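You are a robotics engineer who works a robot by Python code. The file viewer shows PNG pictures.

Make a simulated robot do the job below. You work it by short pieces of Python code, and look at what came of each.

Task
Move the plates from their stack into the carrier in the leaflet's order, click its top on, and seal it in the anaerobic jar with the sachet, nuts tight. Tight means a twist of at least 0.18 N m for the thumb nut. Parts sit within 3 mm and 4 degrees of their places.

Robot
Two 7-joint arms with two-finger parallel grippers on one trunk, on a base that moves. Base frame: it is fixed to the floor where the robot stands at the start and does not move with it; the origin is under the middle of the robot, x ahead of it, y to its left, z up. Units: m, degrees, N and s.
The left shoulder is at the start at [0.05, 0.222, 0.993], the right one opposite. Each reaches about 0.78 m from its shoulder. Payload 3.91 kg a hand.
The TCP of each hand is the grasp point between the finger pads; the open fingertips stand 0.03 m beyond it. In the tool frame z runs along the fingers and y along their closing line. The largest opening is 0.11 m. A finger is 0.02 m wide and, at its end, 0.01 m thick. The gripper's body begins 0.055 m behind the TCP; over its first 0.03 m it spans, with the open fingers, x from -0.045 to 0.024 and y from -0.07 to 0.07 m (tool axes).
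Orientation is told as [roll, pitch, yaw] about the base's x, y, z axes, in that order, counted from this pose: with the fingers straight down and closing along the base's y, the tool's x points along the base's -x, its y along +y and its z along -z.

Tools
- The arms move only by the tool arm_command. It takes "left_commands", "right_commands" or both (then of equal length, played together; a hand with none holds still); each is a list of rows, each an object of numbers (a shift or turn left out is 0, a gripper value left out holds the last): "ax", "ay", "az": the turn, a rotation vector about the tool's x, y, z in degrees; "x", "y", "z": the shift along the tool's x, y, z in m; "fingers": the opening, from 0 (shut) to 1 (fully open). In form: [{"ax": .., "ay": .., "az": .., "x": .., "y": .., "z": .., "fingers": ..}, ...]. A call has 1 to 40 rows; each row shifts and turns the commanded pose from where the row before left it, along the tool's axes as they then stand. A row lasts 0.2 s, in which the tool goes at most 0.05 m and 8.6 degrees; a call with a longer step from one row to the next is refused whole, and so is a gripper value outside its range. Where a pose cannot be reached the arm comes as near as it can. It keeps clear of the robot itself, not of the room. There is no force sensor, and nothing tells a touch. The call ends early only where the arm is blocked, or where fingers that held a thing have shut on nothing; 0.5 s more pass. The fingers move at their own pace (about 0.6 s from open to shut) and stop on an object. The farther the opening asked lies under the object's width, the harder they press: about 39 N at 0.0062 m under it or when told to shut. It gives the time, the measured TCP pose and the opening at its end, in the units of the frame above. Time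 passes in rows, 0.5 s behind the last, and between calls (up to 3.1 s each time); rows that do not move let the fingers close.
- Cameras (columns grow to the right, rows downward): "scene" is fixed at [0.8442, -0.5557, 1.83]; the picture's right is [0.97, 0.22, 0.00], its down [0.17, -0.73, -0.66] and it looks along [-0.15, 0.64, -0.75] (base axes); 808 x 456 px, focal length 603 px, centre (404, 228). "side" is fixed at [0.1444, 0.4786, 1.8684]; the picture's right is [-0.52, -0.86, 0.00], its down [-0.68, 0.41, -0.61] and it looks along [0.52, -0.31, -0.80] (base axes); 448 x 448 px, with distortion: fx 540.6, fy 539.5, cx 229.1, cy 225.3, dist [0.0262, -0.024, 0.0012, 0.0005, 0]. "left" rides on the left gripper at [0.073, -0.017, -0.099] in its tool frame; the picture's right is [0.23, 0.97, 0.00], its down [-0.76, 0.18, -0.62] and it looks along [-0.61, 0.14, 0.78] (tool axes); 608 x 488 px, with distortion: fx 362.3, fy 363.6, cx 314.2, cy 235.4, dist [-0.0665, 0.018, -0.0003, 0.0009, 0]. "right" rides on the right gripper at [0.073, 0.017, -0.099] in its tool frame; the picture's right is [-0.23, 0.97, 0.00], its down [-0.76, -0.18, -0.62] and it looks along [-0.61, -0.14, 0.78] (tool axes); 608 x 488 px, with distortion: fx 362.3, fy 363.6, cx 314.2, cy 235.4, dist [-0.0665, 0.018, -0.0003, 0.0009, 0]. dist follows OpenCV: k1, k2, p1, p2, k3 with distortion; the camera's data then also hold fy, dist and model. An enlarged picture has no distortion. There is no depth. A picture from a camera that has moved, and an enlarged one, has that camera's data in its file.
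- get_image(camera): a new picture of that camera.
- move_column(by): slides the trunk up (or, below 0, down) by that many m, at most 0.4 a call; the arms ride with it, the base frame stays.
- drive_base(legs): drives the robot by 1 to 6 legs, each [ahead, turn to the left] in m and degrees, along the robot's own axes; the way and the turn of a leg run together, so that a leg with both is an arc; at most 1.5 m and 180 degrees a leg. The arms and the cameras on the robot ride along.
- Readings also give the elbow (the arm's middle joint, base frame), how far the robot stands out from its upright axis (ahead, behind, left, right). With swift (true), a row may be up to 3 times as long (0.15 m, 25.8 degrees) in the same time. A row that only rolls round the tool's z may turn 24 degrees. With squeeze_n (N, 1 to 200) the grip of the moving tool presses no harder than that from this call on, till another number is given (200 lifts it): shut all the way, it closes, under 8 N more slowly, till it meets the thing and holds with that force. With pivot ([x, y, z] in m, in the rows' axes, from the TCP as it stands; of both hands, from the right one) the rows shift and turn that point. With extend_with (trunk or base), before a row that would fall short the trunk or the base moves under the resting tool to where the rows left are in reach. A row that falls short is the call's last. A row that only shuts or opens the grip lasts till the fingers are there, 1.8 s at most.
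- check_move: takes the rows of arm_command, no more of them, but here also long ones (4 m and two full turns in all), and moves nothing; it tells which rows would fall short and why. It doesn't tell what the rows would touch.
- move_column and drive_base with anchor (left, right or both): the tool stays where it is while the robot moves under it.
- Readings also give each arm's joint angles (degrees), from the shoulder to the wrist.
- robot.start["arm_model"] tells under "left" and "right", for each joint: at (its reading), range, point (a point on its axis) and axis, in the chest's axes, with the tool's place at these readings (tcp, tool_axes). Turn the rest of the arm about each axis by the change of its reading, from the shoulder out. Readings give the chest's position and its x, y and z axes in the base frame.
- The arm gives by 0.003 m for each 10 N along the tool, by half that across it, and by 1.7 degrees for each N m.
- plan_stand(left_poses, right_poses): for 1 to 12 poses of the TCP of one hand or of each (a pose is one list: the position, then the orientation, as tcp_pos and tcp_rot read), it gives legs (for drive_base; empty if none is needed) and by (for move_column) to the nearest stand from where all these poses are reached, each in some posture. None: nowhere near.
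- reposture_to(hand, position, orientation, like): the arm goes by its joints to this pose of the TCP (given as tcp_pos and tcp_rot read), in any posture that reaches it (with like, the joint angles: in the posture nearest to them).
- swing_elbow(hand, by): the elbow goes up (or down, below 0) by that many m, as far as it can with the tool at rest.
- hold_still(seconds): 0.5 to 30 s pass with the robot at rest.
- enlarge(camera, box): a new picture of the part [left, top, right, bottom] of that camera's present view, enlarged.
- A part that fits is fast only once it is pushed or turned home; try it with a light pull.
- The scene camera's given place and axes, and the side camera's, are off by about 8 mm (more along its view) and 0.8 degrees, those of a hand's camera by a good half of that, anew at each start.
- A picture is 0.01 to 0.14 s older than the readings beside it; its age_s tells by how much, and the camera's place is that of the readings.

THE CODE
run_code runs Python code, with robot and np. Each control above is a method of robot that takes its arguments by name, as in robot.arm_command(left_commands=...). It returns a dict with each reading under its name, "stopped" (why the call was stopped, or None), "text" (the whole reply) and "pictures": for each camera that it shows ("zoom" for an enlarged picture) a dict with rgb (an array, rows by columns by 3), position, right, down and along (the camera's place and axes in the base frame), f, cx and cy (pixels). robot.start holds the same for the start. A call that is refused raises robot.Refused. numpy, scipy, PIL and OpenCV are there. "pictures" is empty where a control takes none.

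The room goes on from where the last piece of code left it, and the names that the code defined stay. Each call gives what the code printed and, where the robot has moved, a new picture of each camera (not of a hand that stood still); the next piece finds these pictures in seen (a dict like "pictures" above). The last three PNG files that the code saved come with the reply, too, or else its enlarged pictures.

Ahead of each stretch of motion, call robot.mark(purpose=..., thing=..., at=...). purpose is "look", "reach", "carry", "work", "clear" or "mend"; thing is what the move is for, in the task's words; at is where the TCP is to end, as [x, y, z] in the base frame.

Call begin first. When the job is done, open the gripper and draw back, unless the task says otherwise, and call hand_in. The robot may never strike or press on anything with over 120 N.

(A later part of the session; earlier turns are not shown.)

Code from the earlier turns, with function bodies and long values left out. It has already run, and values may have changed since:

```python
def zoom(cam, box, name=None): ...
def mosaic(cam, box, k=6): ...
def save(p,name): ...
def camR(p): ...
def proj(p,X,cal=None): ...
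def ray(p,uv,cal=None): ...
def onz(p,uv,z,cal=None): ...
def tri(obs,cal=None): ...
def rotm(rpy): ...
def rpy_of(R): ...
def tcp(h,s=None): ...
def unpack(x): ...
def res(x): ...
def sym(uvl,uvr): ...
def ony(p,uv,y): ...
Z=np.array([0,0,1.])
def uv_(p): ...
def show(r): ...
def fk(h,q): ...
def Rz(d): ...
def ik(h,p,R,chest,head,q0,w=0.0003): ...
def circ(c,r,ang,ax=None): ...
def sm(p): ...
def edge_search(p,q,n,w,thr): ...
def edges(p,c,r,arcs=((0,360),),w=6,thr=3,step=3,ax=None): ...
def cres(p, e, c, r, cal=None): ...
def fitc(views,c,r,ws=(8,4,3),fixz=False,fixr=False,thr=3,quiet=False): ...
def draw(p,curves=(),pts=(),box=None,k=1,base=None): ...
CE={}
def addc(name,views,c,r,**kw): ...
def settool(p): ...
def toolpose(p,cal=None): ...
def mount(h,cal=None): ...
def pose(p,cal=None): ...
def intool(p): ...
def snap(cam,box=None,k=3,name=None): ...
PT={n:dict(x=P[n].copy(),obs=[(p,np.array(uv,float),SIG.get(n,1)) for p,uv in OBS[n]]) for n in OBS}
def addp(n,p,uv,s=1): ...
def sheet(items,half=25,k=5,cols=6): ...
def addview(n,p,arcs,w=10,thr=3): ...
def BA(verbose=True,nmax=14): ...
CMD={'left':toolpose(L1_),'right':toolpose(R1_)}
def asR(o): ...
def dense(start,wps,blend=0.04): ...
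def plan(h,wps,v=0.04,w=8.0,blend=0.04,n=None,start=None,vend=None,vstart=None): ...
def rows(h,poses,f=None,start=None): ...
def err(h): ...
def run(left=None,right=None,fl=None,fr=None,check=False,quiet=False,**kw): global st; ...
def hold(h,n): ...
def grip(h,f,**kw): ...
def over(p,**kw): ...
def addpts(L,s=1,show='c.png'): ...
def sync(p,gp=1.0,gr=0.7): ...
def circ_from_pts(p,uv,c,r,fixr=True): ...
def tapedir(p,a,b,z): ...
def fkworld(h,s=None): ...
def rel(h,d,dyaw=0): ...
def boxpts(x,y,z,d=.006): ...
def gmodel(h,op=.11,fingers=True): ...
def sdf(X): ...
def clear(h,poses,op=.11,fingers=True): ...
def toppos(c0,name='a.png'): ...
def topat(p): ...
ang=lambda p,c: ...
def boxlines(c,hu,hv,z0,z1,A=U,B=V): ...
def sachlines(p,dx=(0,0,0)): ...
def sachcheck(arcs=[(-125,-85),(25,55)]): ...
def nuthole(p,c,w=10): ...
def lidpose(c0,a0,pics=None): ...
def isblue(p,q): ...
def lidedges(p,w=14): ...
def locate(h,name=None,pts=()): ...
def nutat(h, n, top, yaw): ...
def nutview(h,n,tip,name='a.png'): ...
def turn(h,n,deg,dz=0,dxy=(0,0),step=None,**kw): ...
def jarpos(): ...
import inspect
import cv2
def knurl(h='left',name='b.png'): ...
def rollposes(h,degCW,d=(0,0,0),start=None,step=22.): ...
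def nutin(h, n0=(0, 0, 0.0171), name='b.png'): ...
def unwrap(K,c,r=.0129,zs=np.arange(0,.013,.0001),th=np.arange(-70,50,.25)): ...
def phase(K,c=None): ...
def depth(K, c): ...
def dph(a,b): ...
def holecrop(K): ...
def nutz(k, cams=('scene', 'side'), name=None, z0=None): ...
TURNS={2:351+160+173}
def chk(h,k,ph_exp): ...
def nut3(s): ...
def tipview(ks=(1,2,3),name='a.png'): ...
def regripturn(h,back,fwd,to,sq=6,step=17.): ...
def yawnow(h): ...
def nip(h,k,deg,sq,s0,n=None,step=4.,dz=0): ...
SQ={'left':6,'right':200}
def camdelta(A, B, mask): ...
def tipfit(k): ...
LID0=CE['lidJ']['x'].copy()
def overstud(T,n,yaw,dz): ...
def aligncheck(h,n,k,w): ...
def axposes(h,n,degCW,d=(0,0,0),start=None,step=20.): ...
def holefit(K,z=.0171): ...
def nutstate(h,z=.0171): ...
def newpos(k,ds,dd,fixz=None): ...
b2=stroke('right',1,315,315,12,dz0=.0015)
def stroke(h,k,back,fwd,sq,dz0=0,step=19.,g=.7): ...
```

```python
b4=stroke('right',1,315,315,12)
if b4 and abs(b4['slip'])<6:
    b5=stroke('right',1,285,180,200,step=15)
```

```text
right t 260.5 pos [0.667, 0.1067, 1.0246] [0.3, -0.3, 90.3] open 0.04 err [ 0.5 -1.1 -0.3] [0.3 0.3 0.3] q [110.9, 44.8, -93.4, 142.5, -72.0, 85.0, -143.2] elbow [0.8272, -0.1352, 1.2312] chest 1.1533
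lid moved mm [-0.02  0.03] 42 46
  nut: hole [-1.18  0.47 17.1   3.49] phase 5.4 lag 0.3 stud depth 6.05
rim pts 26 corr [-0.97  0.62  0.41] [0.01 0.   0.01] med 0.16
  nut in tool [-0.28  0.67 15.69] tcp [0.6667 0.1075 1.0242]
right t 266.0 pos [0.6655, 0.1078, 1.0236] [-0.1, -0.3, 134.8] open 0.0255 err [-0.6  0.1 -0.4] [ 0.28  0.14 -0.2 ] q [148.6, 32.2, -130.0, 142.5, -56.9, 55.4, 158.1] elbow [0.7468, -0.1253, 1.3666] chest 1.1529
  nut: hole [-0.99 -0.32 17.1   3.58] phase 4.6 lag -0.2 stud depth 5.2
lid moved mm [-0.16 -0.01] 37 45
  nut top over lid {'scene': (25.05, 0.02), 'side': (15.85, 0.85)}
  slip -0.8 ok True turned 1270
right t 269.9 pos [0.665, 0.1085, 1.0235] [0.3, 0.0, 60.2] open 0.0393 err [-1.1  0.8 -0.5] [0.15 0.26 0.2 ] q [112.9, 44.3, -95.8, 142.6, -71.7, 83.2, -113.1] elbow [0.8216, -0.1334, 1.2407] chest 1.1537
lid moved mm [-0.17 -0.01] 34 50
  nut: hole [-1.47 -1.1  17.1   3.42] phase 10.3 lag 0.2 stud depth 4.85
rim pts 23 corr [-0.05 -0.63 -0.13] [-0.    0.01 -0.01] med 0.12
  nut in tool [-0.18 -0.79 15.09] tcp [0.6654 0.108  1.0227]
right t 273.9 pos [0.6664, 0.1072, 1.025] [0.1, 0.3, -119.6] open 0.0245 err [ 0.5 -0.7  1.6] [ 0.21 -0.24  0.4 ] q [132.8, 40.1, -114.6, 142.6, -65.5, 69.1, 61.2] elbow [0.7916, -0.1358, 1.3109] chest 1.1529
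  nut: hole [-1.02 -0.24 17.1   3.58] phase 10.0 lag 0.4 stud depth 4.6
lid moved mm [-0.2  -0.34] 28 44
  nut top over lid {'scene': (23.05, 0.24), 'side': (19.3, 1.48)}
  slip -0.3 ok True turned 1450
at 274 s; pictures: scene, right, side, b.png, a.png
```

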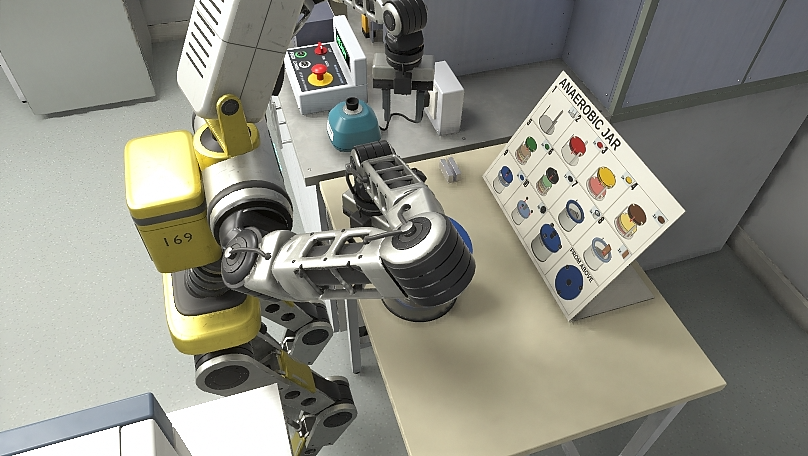

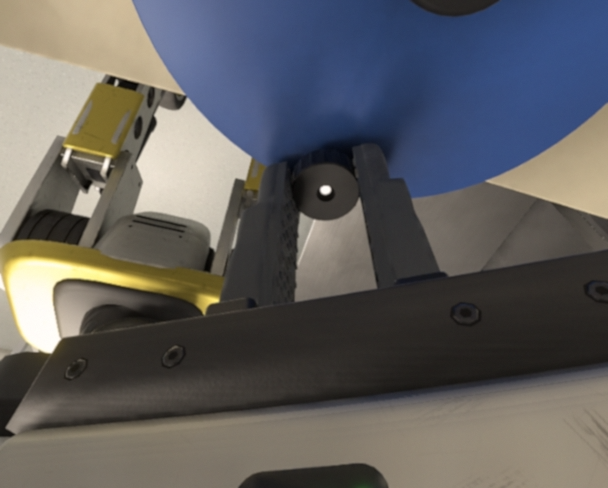

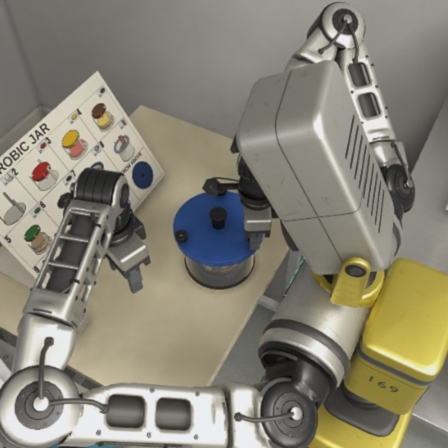

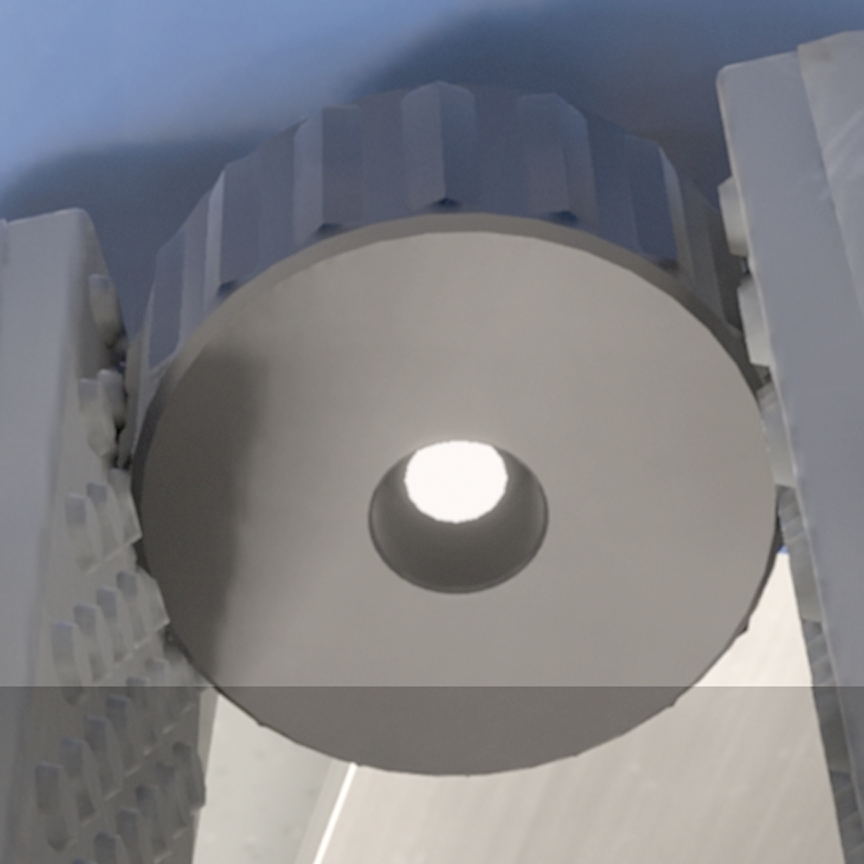

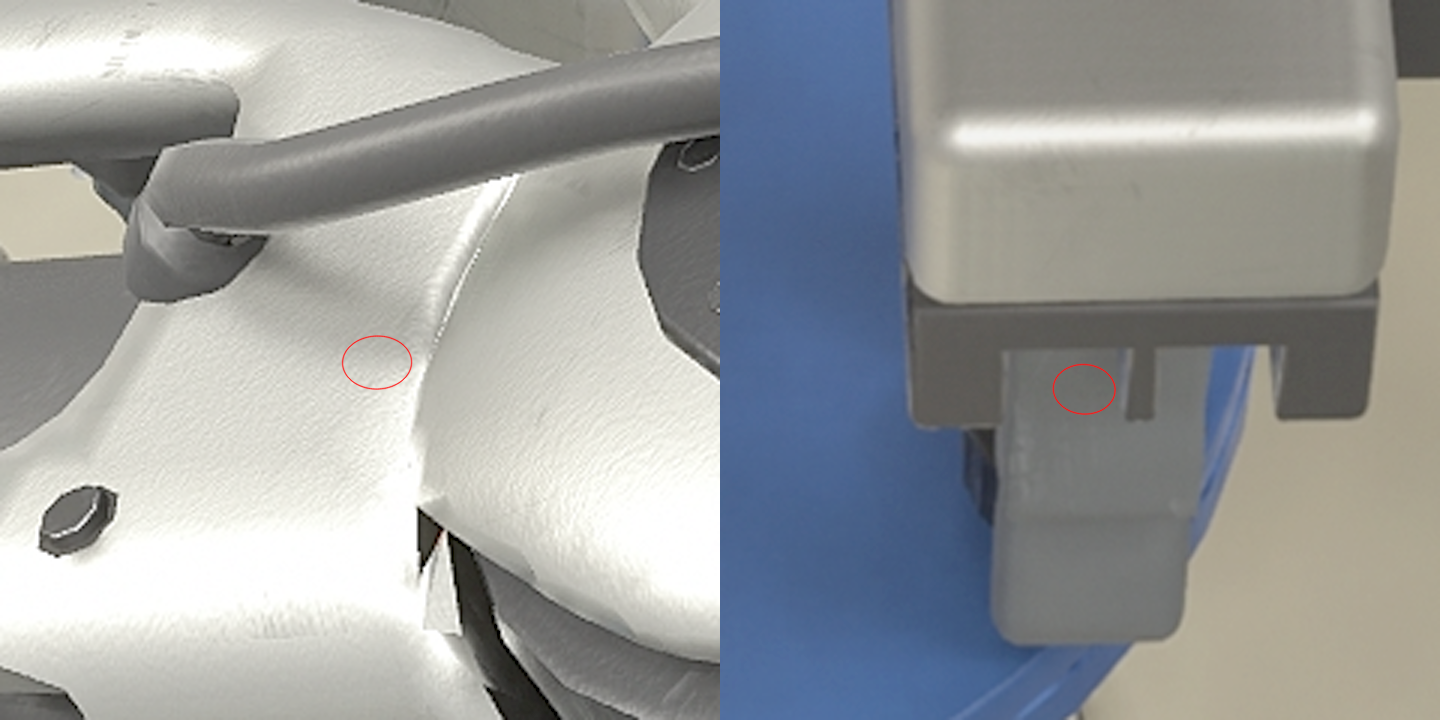

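```python
s=b5; HB=[]
for i,deg in enumerate((26,12,12,12,12)):
    s=nip('right',1,deg,200,s,step=5.5,dz=-.0015 if i==0 else 0); HB.append(s)
    sl=(-s['slip']+2)%20-2
    if sl+max(s['jar'],0)>8.5 or abs(s['jar'])>2 or s['lag']>2.0: break
b6=s
```

```text
lid moved mm [-0.2  -0.33] 28 44
right t 275.7 pos [0.6666, 0.1076, 1.0249] [0.0, 0.2, -145.7] open 0.0244 err [ 0.7 -0.3  3. ] [ 0.11 -0.17  0.3 ] q [136.5, 38.7, -118.1, 142.4, -63.9, 66.3, 85.7] elbow [0.7828, -0.1295, 1.324] chest 1.1502
  nut: hole [-1.35 -0.24 17.1   3.58] phase 6.0 lag 0.3 stud depth 4.55
lid moved mm [-0.31 -0.11] 31 50
  nut top over lid {'scene': (12.0, 0.17), 'side': (14.8, 1.11)}
  asked 26  lag 0.40->0.30  slip -4.0  jar turned CW -0.17  J7 24.5
lid moved mm [-0.31 -0.11] 31 50
right t 276.7 pos [0.6657, 0.1087, 1.0231] [-0.1, 0.0, -157.4] open 0.0242 err [-0.2  0.8  1.2] [0.09 0.04 0.6 ] q [137.7, 38.3, -119.4, 142.2, -63.2, 65.4, 96.5] elbow [0.7783, -0.1319, 1.3264] chest 1.15
  nut: hole [-1.92 -0.26 17.1   3.58] phase 15.1 lag 0.6 stud depth 4.55
lid moved mm [-0.31 -0.1 ] 32 50
  nut top over lid {'scene': (13.8, 0.43), 'side': (16.0, 0.36)}
  asked 12  lag 0.30->0.60  slip 9.1  jar turned CW 0.00  J7 10.8
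at 277 s; pictures: scene, right, side, b.png, a.png
```

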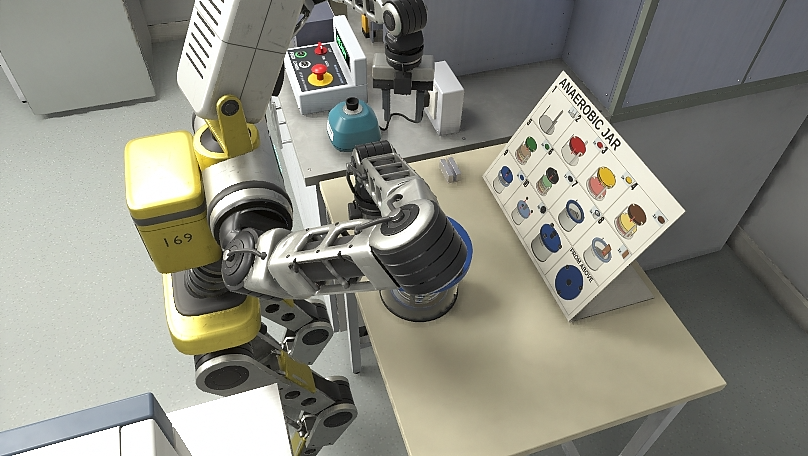

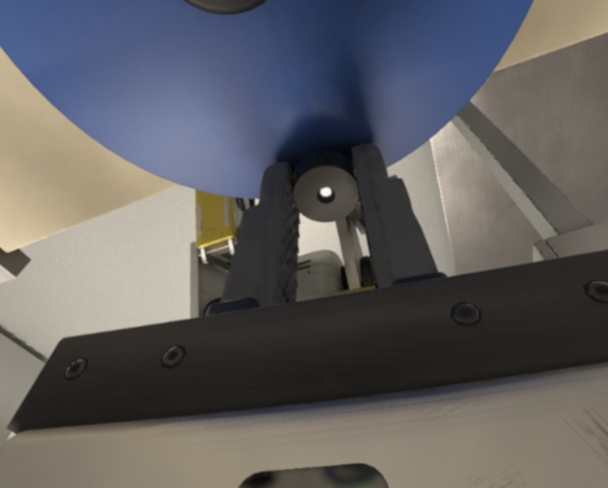

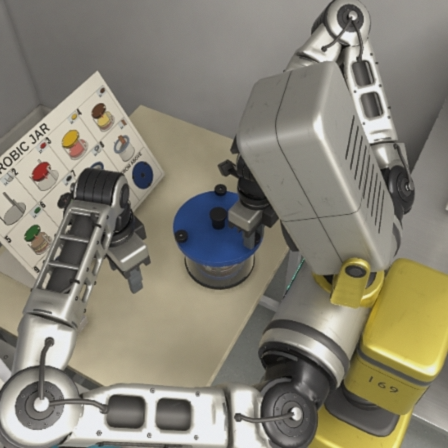

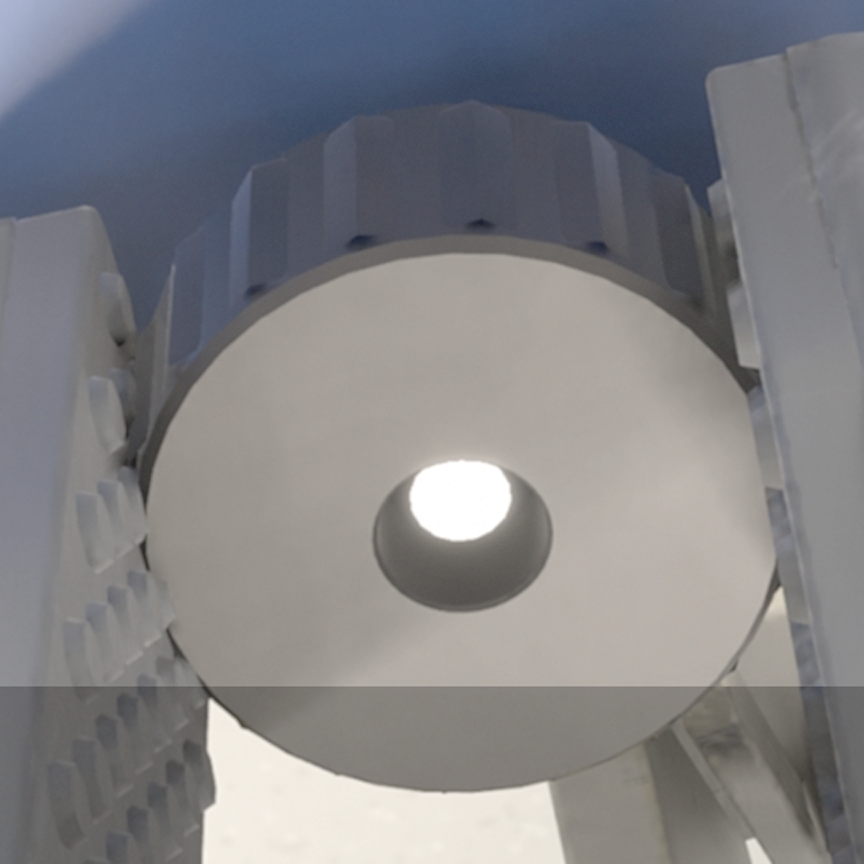

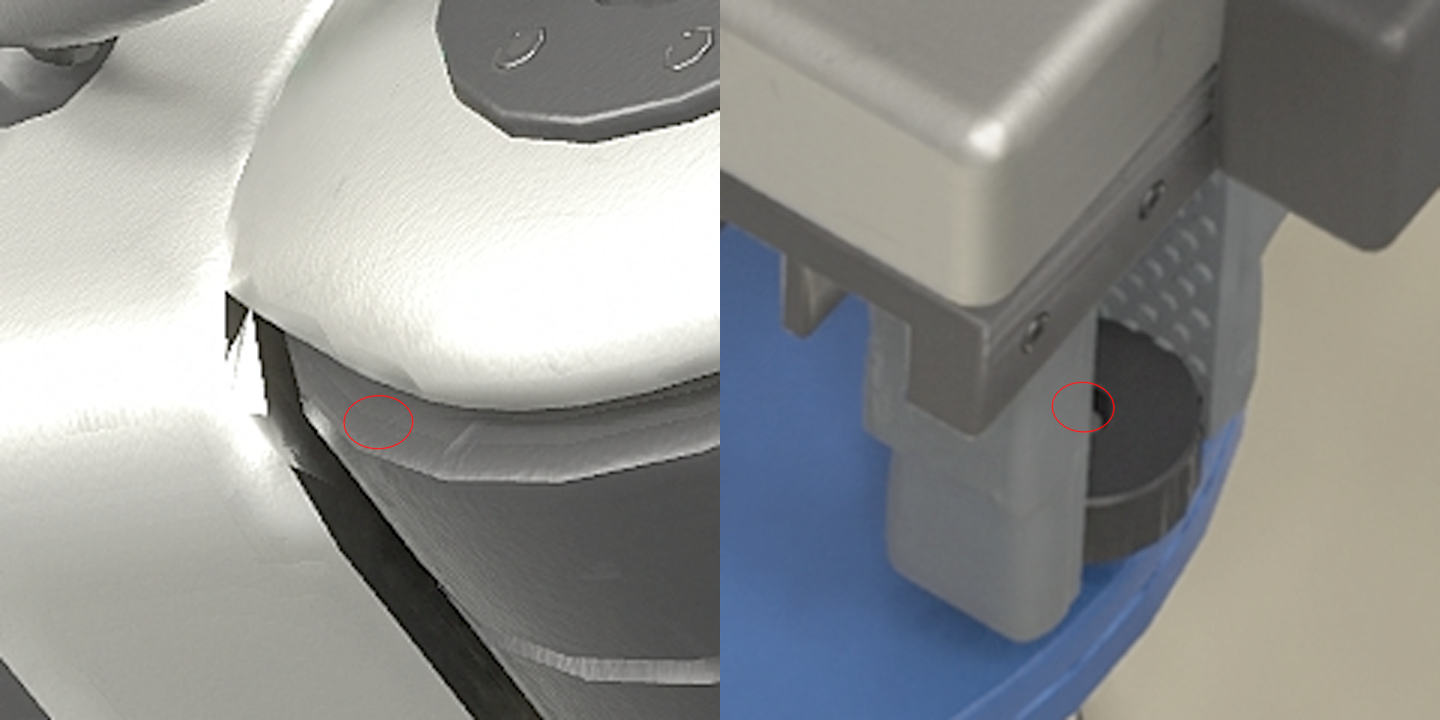

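```python
for i,deg in enumerate((10,10,10)):
    s=nip('right',1,deg,200,s,step=5); HB.append(s)
    sl=(-s['slip']+2)%20-2
    if s['lag']>=.95 or abs(s['jar'])>1.5 or (i>=1 and sl+max(s['jar'],0)>8): break
b7=s
```

```text
lid moved mm [-0.31 -0.11] 32 50
right t 277.4 pos [0.6655, 0.1084, 1.0231] [-0.1, 0.1, -166.9] open 0.0241 err [-0.4  0.5  1.2] [ 0.12 -0.08  1.1 ] q [139.4, 37.2, -121.3, 142.5, -62.8, 63.5, 105.7] elbow [0.774, -0.1281, 1.3342] chest 1.1527
  nut: hole [-1.76 -0.27 17.1   3.58] phase 13.4 lag 1.1 stud depth 4.55
lid moved mm [-0.31 -0.12] 30 50
  nut top over lid {'scene': (23.7, 1.56), 'side': (16.0, 0.67)}
  asked 10  lag 0.60->1.10  slip -1.7  jar turned CW 0.00  J7 9.2
at 277 s; pictures: scene, right, side, b.png, a.png
```

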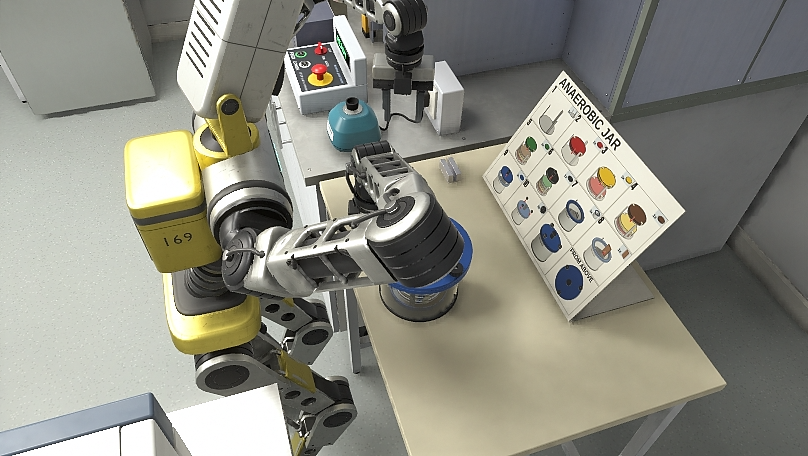

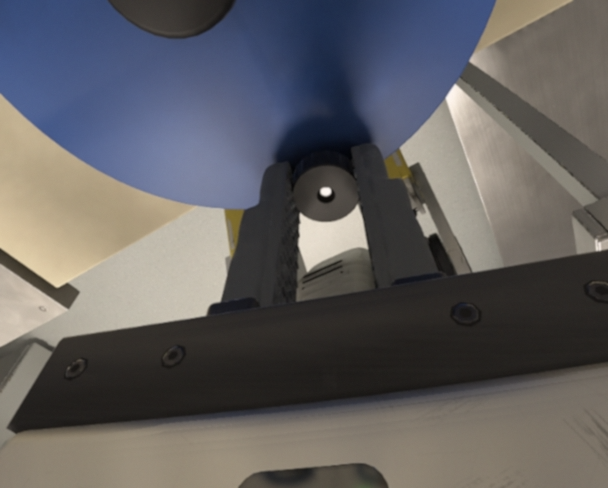

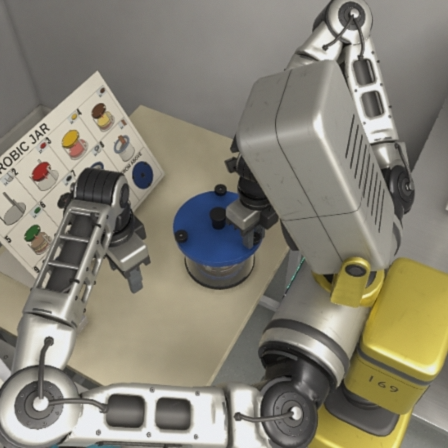

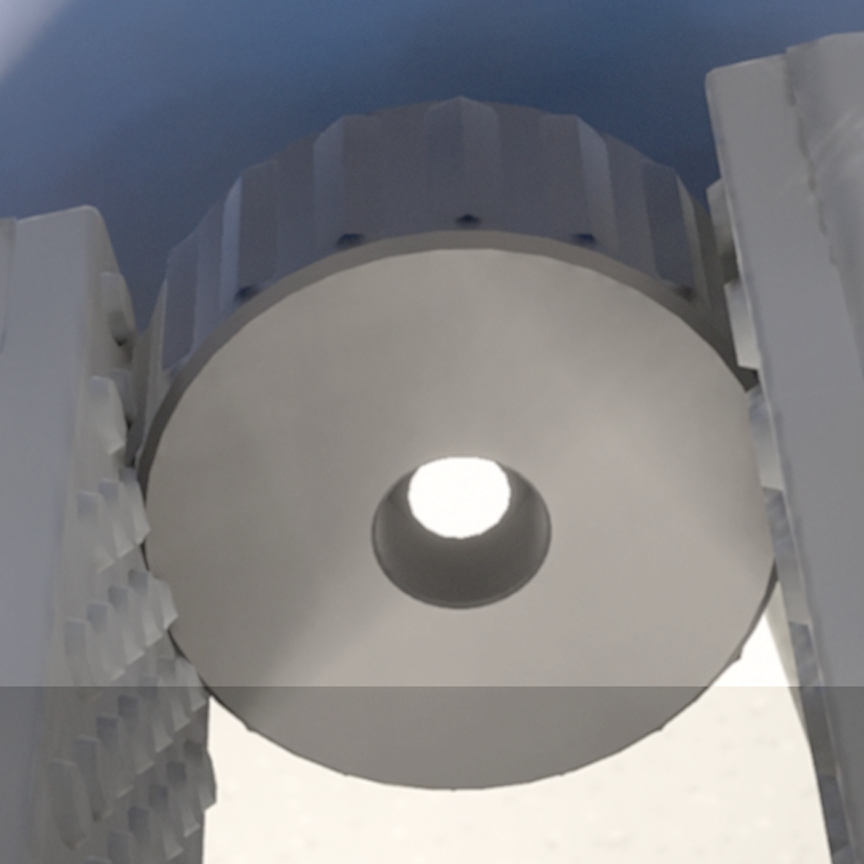

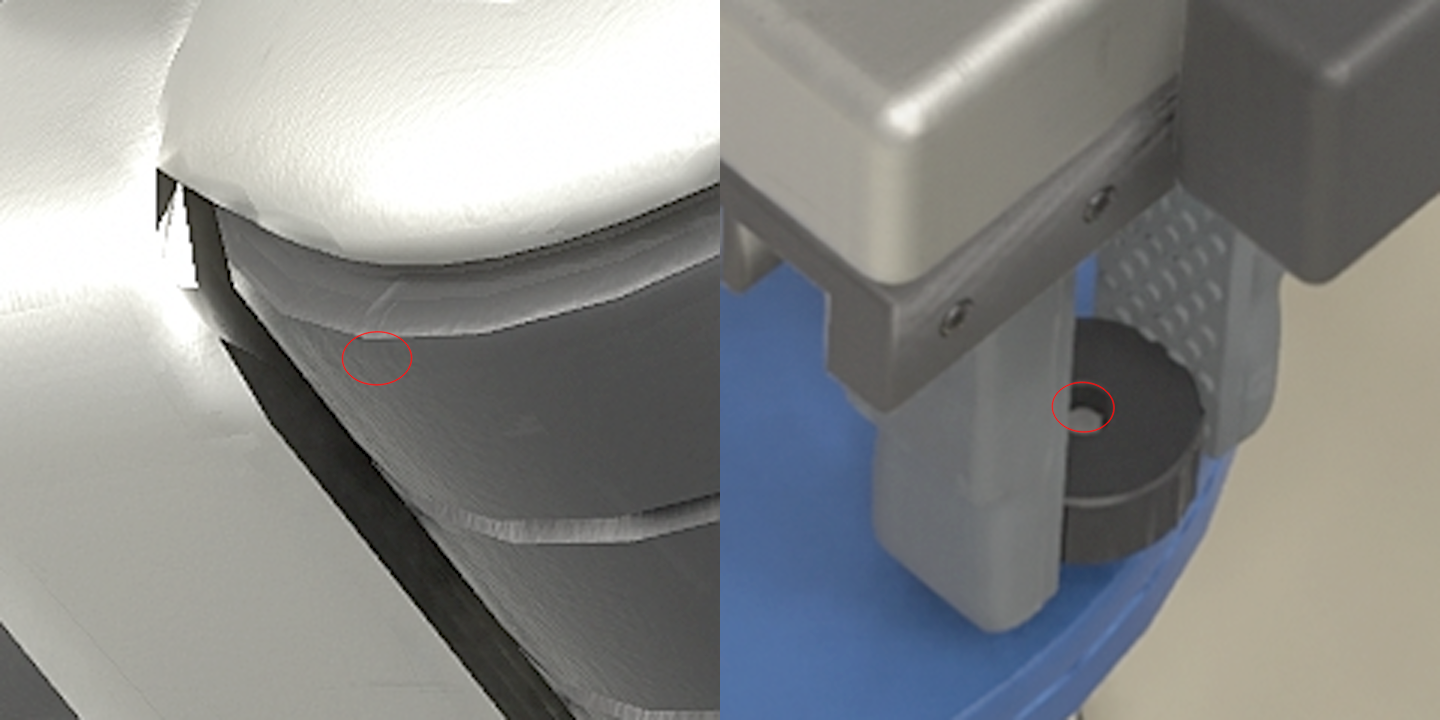

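```python
b8=nip('right',1,9,200,b7,step=4.5)
```

```text
lid moved mm [-0.31 -0.11] 30 50
right t 278.1 pos [0.6654, 0.1079, 1.0238] [0.0, 0.4, -176.0] open 0.0242 err [-0.5  0.   1.9] [ 0.02 -0.4   1.  ] q [140.6, 36.6, -122.3, 142.6, -62.2, 62.5, 114.3] elbow [0.7688, -0.1297, 1.3398] chest 1.1527
  nut: hole [-1.52 -0.28 17.1   3.58] phase 11.7 lag 1.0 stud depth 4.6
lid moved mm [-0.4  -0.25] 29 50
  nut top over lid {'scene': (24.7, 1.67), 'side': (15.7, 1.0)}
  asked 9  lag 1.10->1.00  slip -1.7  jar turned CW 0.05  J7 8.6
at 278 s; pictures: scene, right, side, b.png, a.png
```

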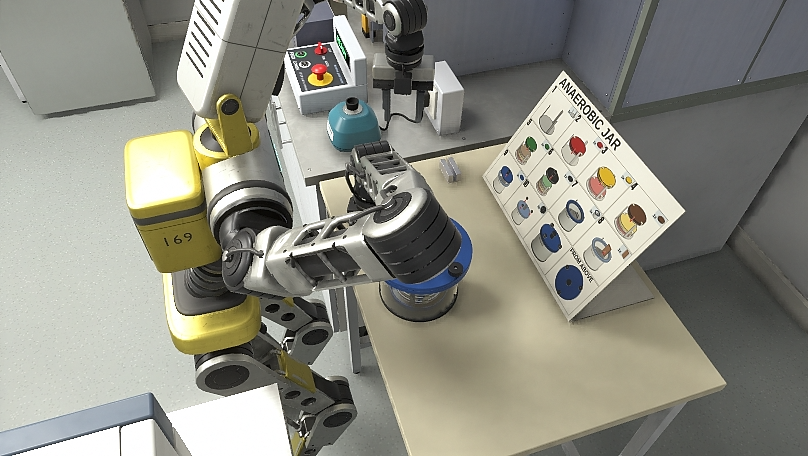

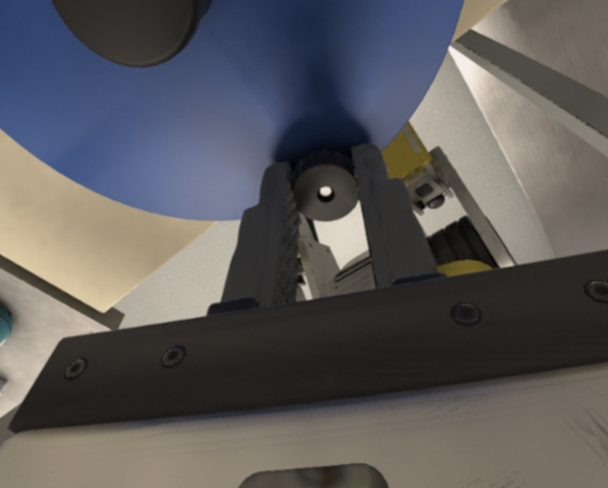

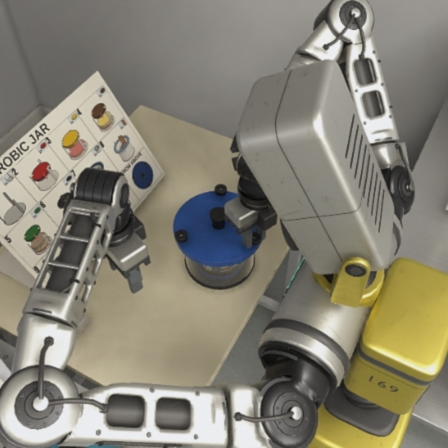

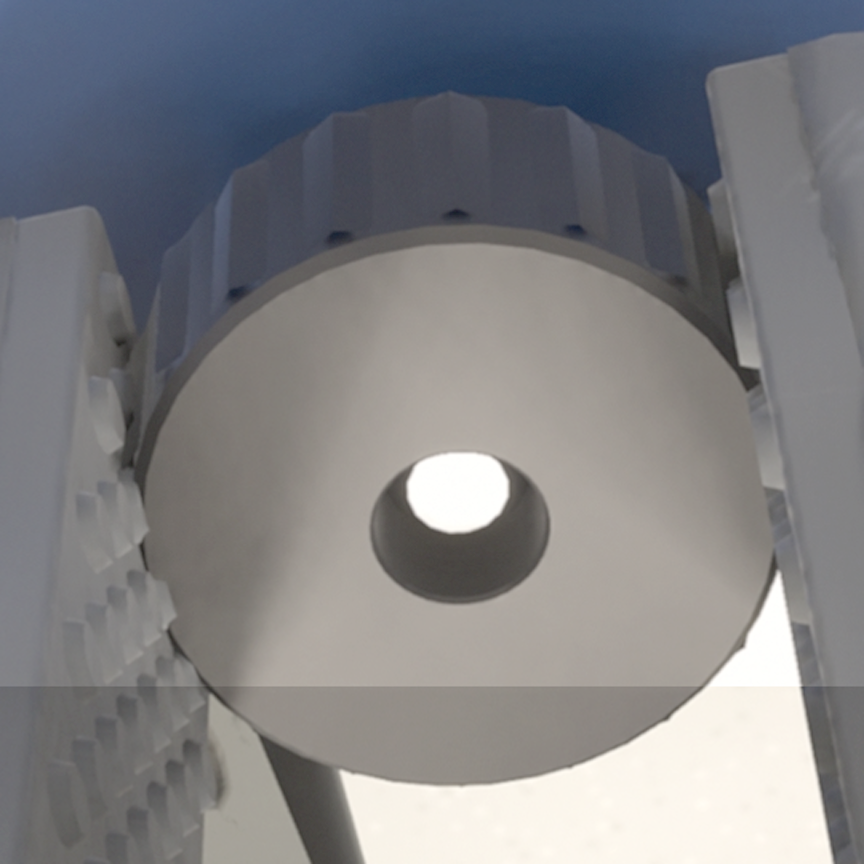

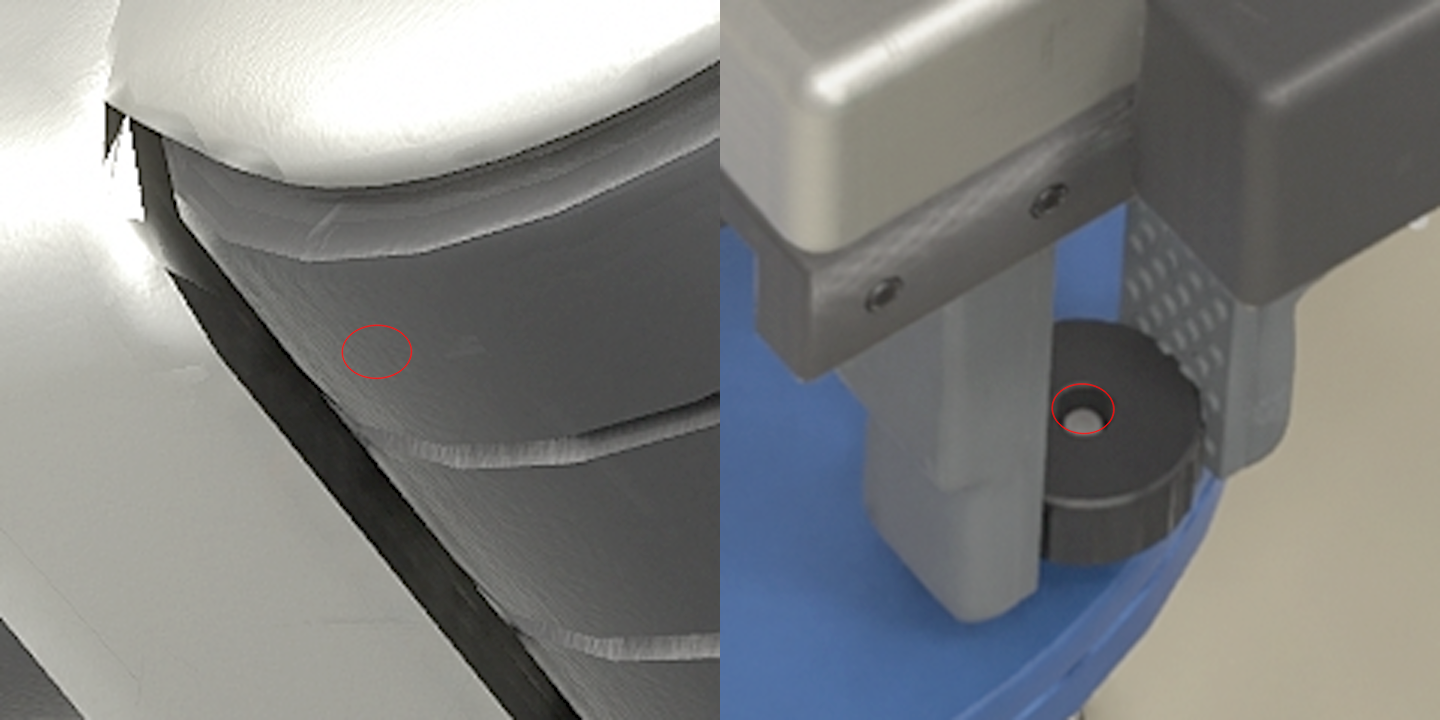

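```python
PR=np.array([.72,-.10,1.13])
robot.mark(purpose='clear',thing='thumb nut',at=PR.tolist())
grip('right',.45)
b9=nutstate('right'); print('spring-back by knurl',dph(b9['ph'],b8['ph']))
c=CMD['right']
ps=plan('right',[(c[0]+Z*.06,-174,.03),(PR,-130)])
clear('right',ps[2:],.05); run(right=ps,check=True)
```

```text
right t 278.7 pos [0.6651, 0.1079, 1.0237] [0.0, 0.2, -176.5] open 0.0499 err [-0.8  0.   1.8] [ 0.01 -0.2   0.5 ] q [140.6, 36.6, -122.4, 142.6, -62.2, 62.5, 114.8] elbow [0.7688, -0.1297, 1.3398] chest 1.1528
  nut: hole [-1.39 -0.34 17.1   3.58] phase 11.2 lag 0.5 stud depth 4.55
spring-back by knurl -0.5
{'leaflet': 356, 'flange': 73, 'stud': 53, 'table': 196}
11 rows: right hand would fall short: row 9, 10, 11 (row 9: joint 1, 6 at its end (1 is at the shoulder); short by 0.018 m and 3.0 degrees; another posture of the arm reaches the last pose; with extend_with the robot looks for a place from which the rows are in reach)
at 279 s; pictures: scene, right, side, b.png
```

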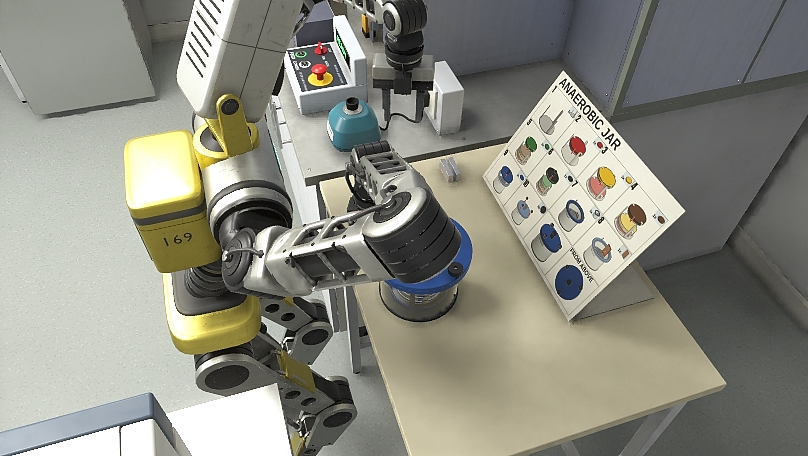

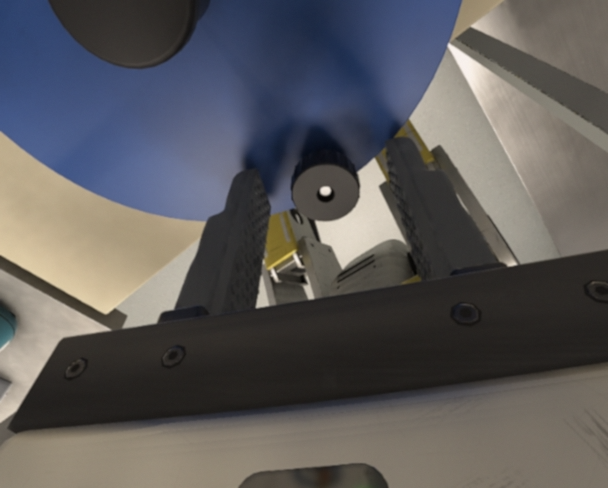

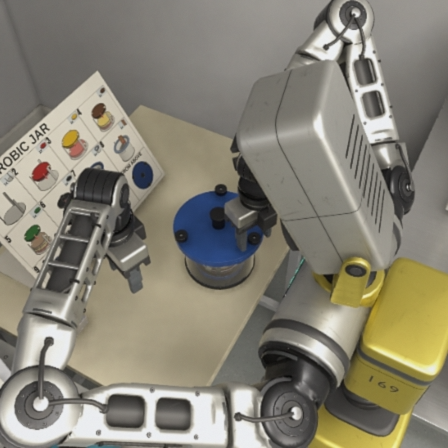

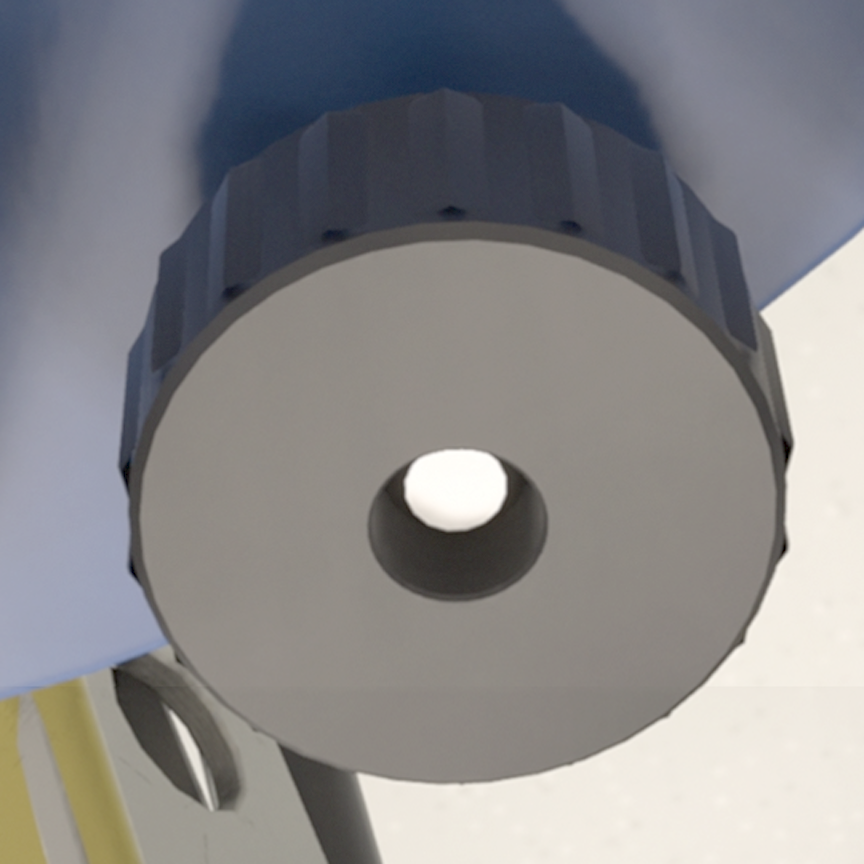

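```python
for PR,yw in ((np.array([.78,-.07,1.09]),-130),(np.array([.80,-.06,1.085]),-110),(np.array([.78,-.06,1.07]),-100)):
    ps=plan('right',[(c[0]+Z*.055,-174,.03),(PR,yw)])
    clear('right',ps[2:],.05); r=run(right=ps,check=True)
    if 'every row' in r['text']: break
if 'every row' in r['text']:
    robot.mark(purpose='clear',thing='thumb nut',at=PR.tolist())
    run(right=ps)
    j=jarpos(); tipview(name='a.png')
    F1=snap('scene',[355,190,490,335],k=6); F2=snap('side',[160,172,280,298],k=6)
    H=min(F1['rgb'].shape[0],F2['rgb'].shape[0])
    save((255*(np.hstack([cv2.resize(F1['rgb'],None,fx=H/F1['rgb'].shape[0],fy=H/F1['rgb'].shape[0]),F2['rgb'][:H]])/255.)**.8).astype(np.uint8),'b.png')
```

```text
{'leaflet': 342, 'flange': 67, 'stud': 46, 'table': 189}
11 rows: every row is in reach
right t 281.3 pos [0.7806, -0.0693, 1.0901] [-0.2, -0.1, -129.8] open 0.0499 err [0.6 0.7 0.1] [0.05 0.22 0.2 ] q [145.5, 90.9, -113.3, 133.3, -66.9, 113.3, 28.2] elbow [0.7106, -0.3199, 1.1626] chest 1.1523
lid moved mm [-0.43 -0.21] 45 86
at 281 s; pictures: scene, right, side, a.png, b.png
```

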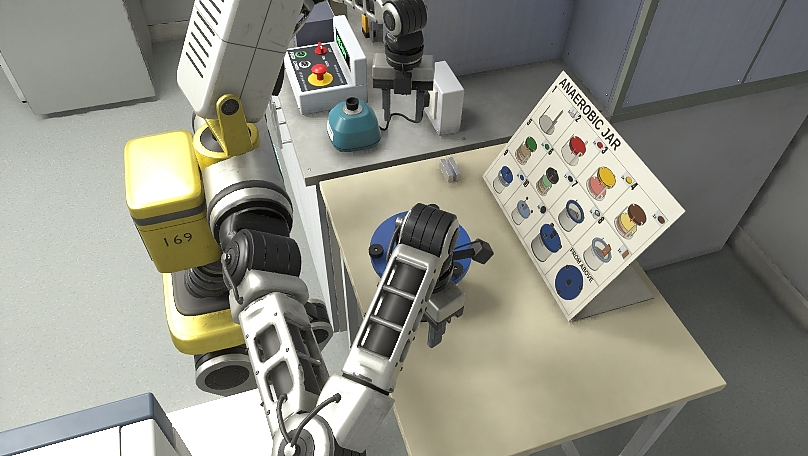

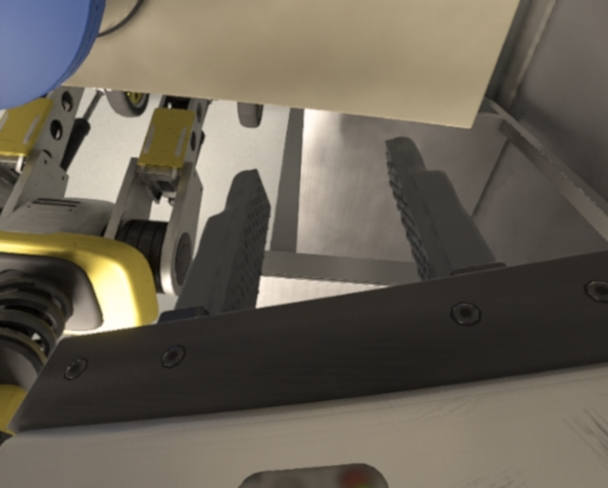

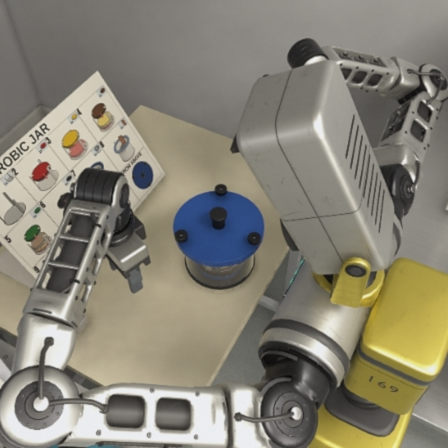

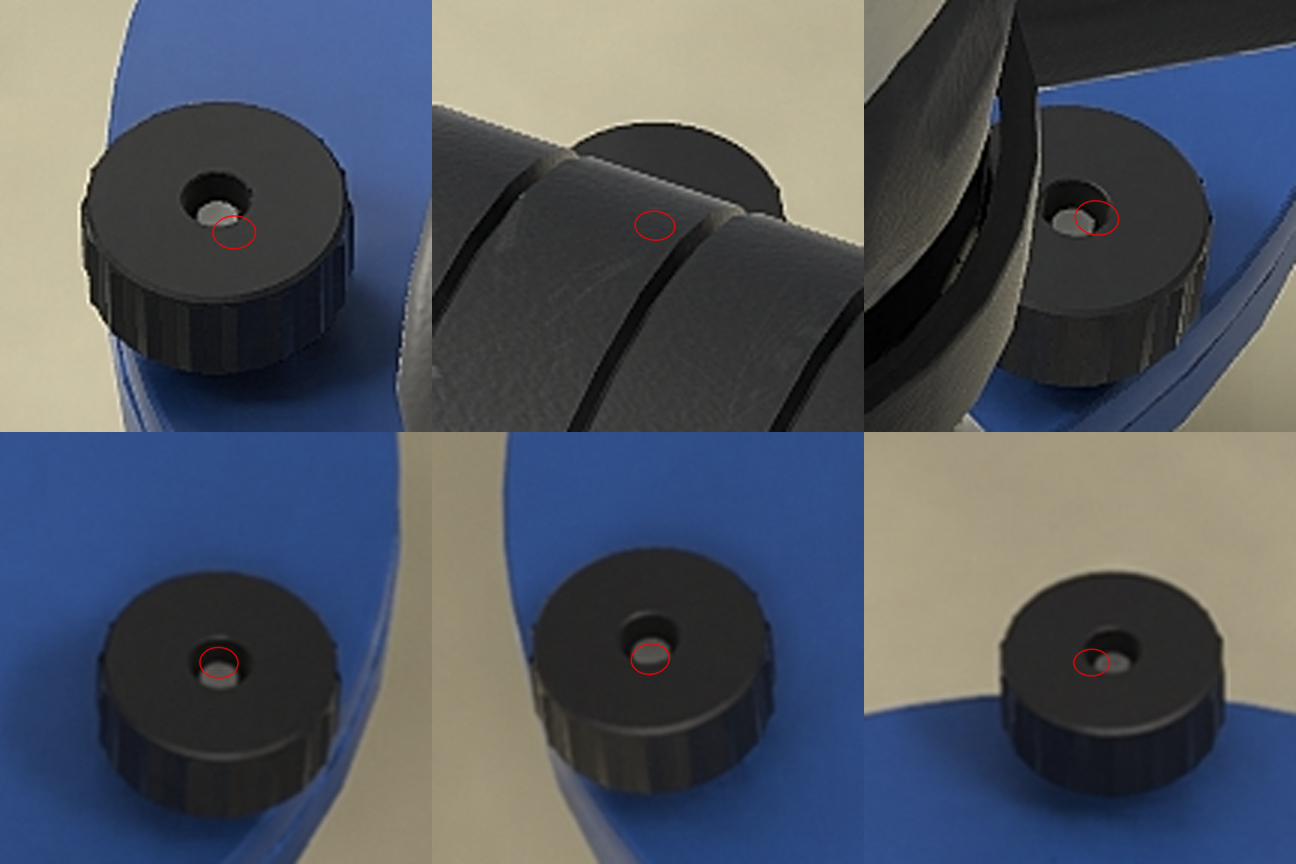

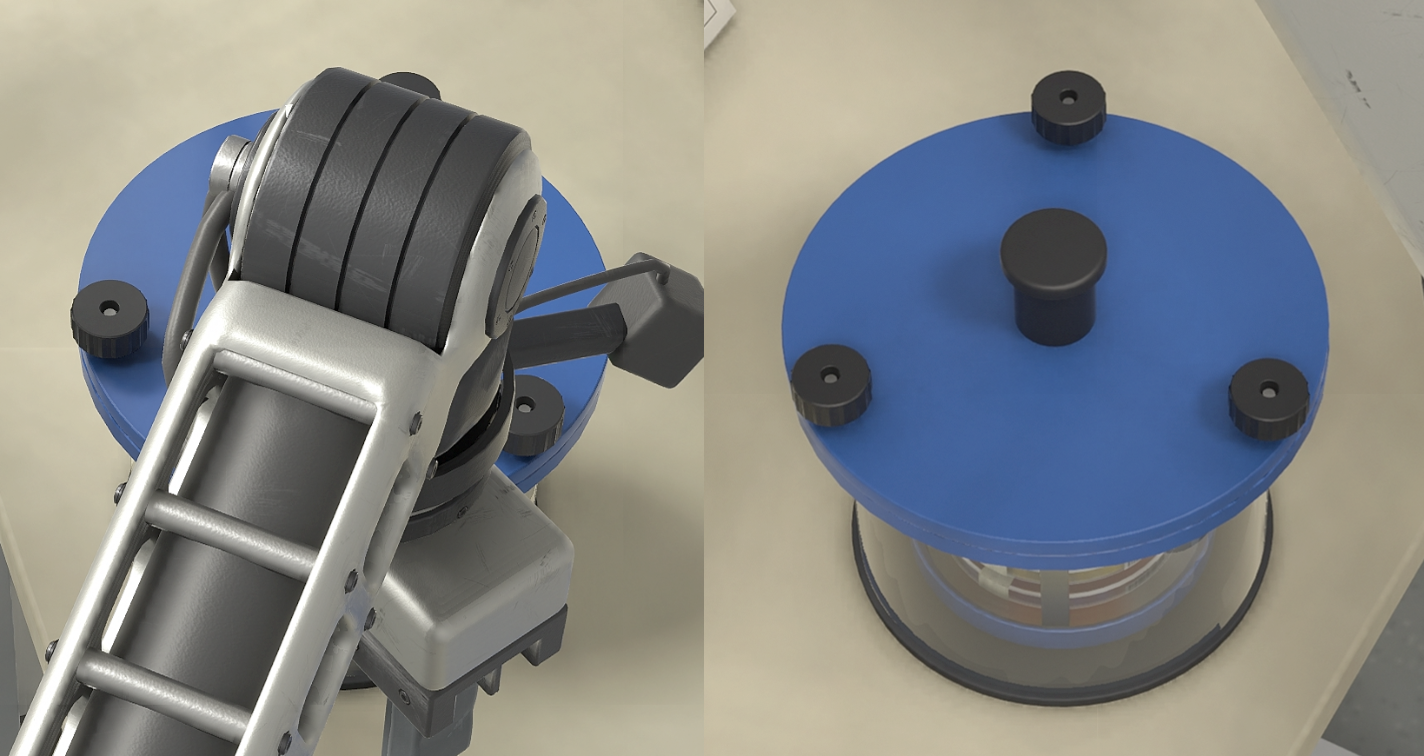

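```python
hs={1:newpos(1,(216-234,198-232),(220-219,661-663)),3:newpos(3,(1075-1097,208-218),(1112-1092,649-662))}
for k,x in hs.items(): PT['tip%d'%k]['x'][:2]=x[:2]
v=PT['tip3']['x']-PT['tip1']['x']; PT['tip2']['x']=PT['tip1']['x']+Rz(60)@v
for k in (1,2,3): nutz(k)
print('jar total shift mm',np.round((j-LID0[:2])*1000,1),'turn',np.degrees(np.arctan2(v[1],v[0]))-np.degrees(np.arctan2(.0009,.1455)))
L=snap('left',[230,190,390,315],k=6); S=snap('side',[180,250,260,295],k=6)
save((255*(L['rgb']/255.)**.7).astype(np.uint8),'a.png'); save((255*(cv2.resize(S['rgb'],None,fx=2.5,fy=2.5,interpolation=cv2.INTER_CUBIC)/255.)**.7).astype(np.uint8),'b.png')
```

```text
1 [0.6651 0.1083 1.0073] [ 0.8 -0.4  0.9  0.5]
3 [0.8103 0.0996 1.007 ] [ 0.9 -0.5  1.   0.7]
  nut top over lid {'scene': (18.75, 2.23), 'side': (18.55, 1.08)}
  nut top over lid {'scene': (18.55, 6.4), 'side': (18.65, 1.12)}
  nut top over lid {'scene': (18.65, 1.93), 'side': (18.5, 3.74)}
jar total shift mm [-4.4 -1.8] turn -3.7881905862418495
at 281 s; pictures: a.png, b.png
```

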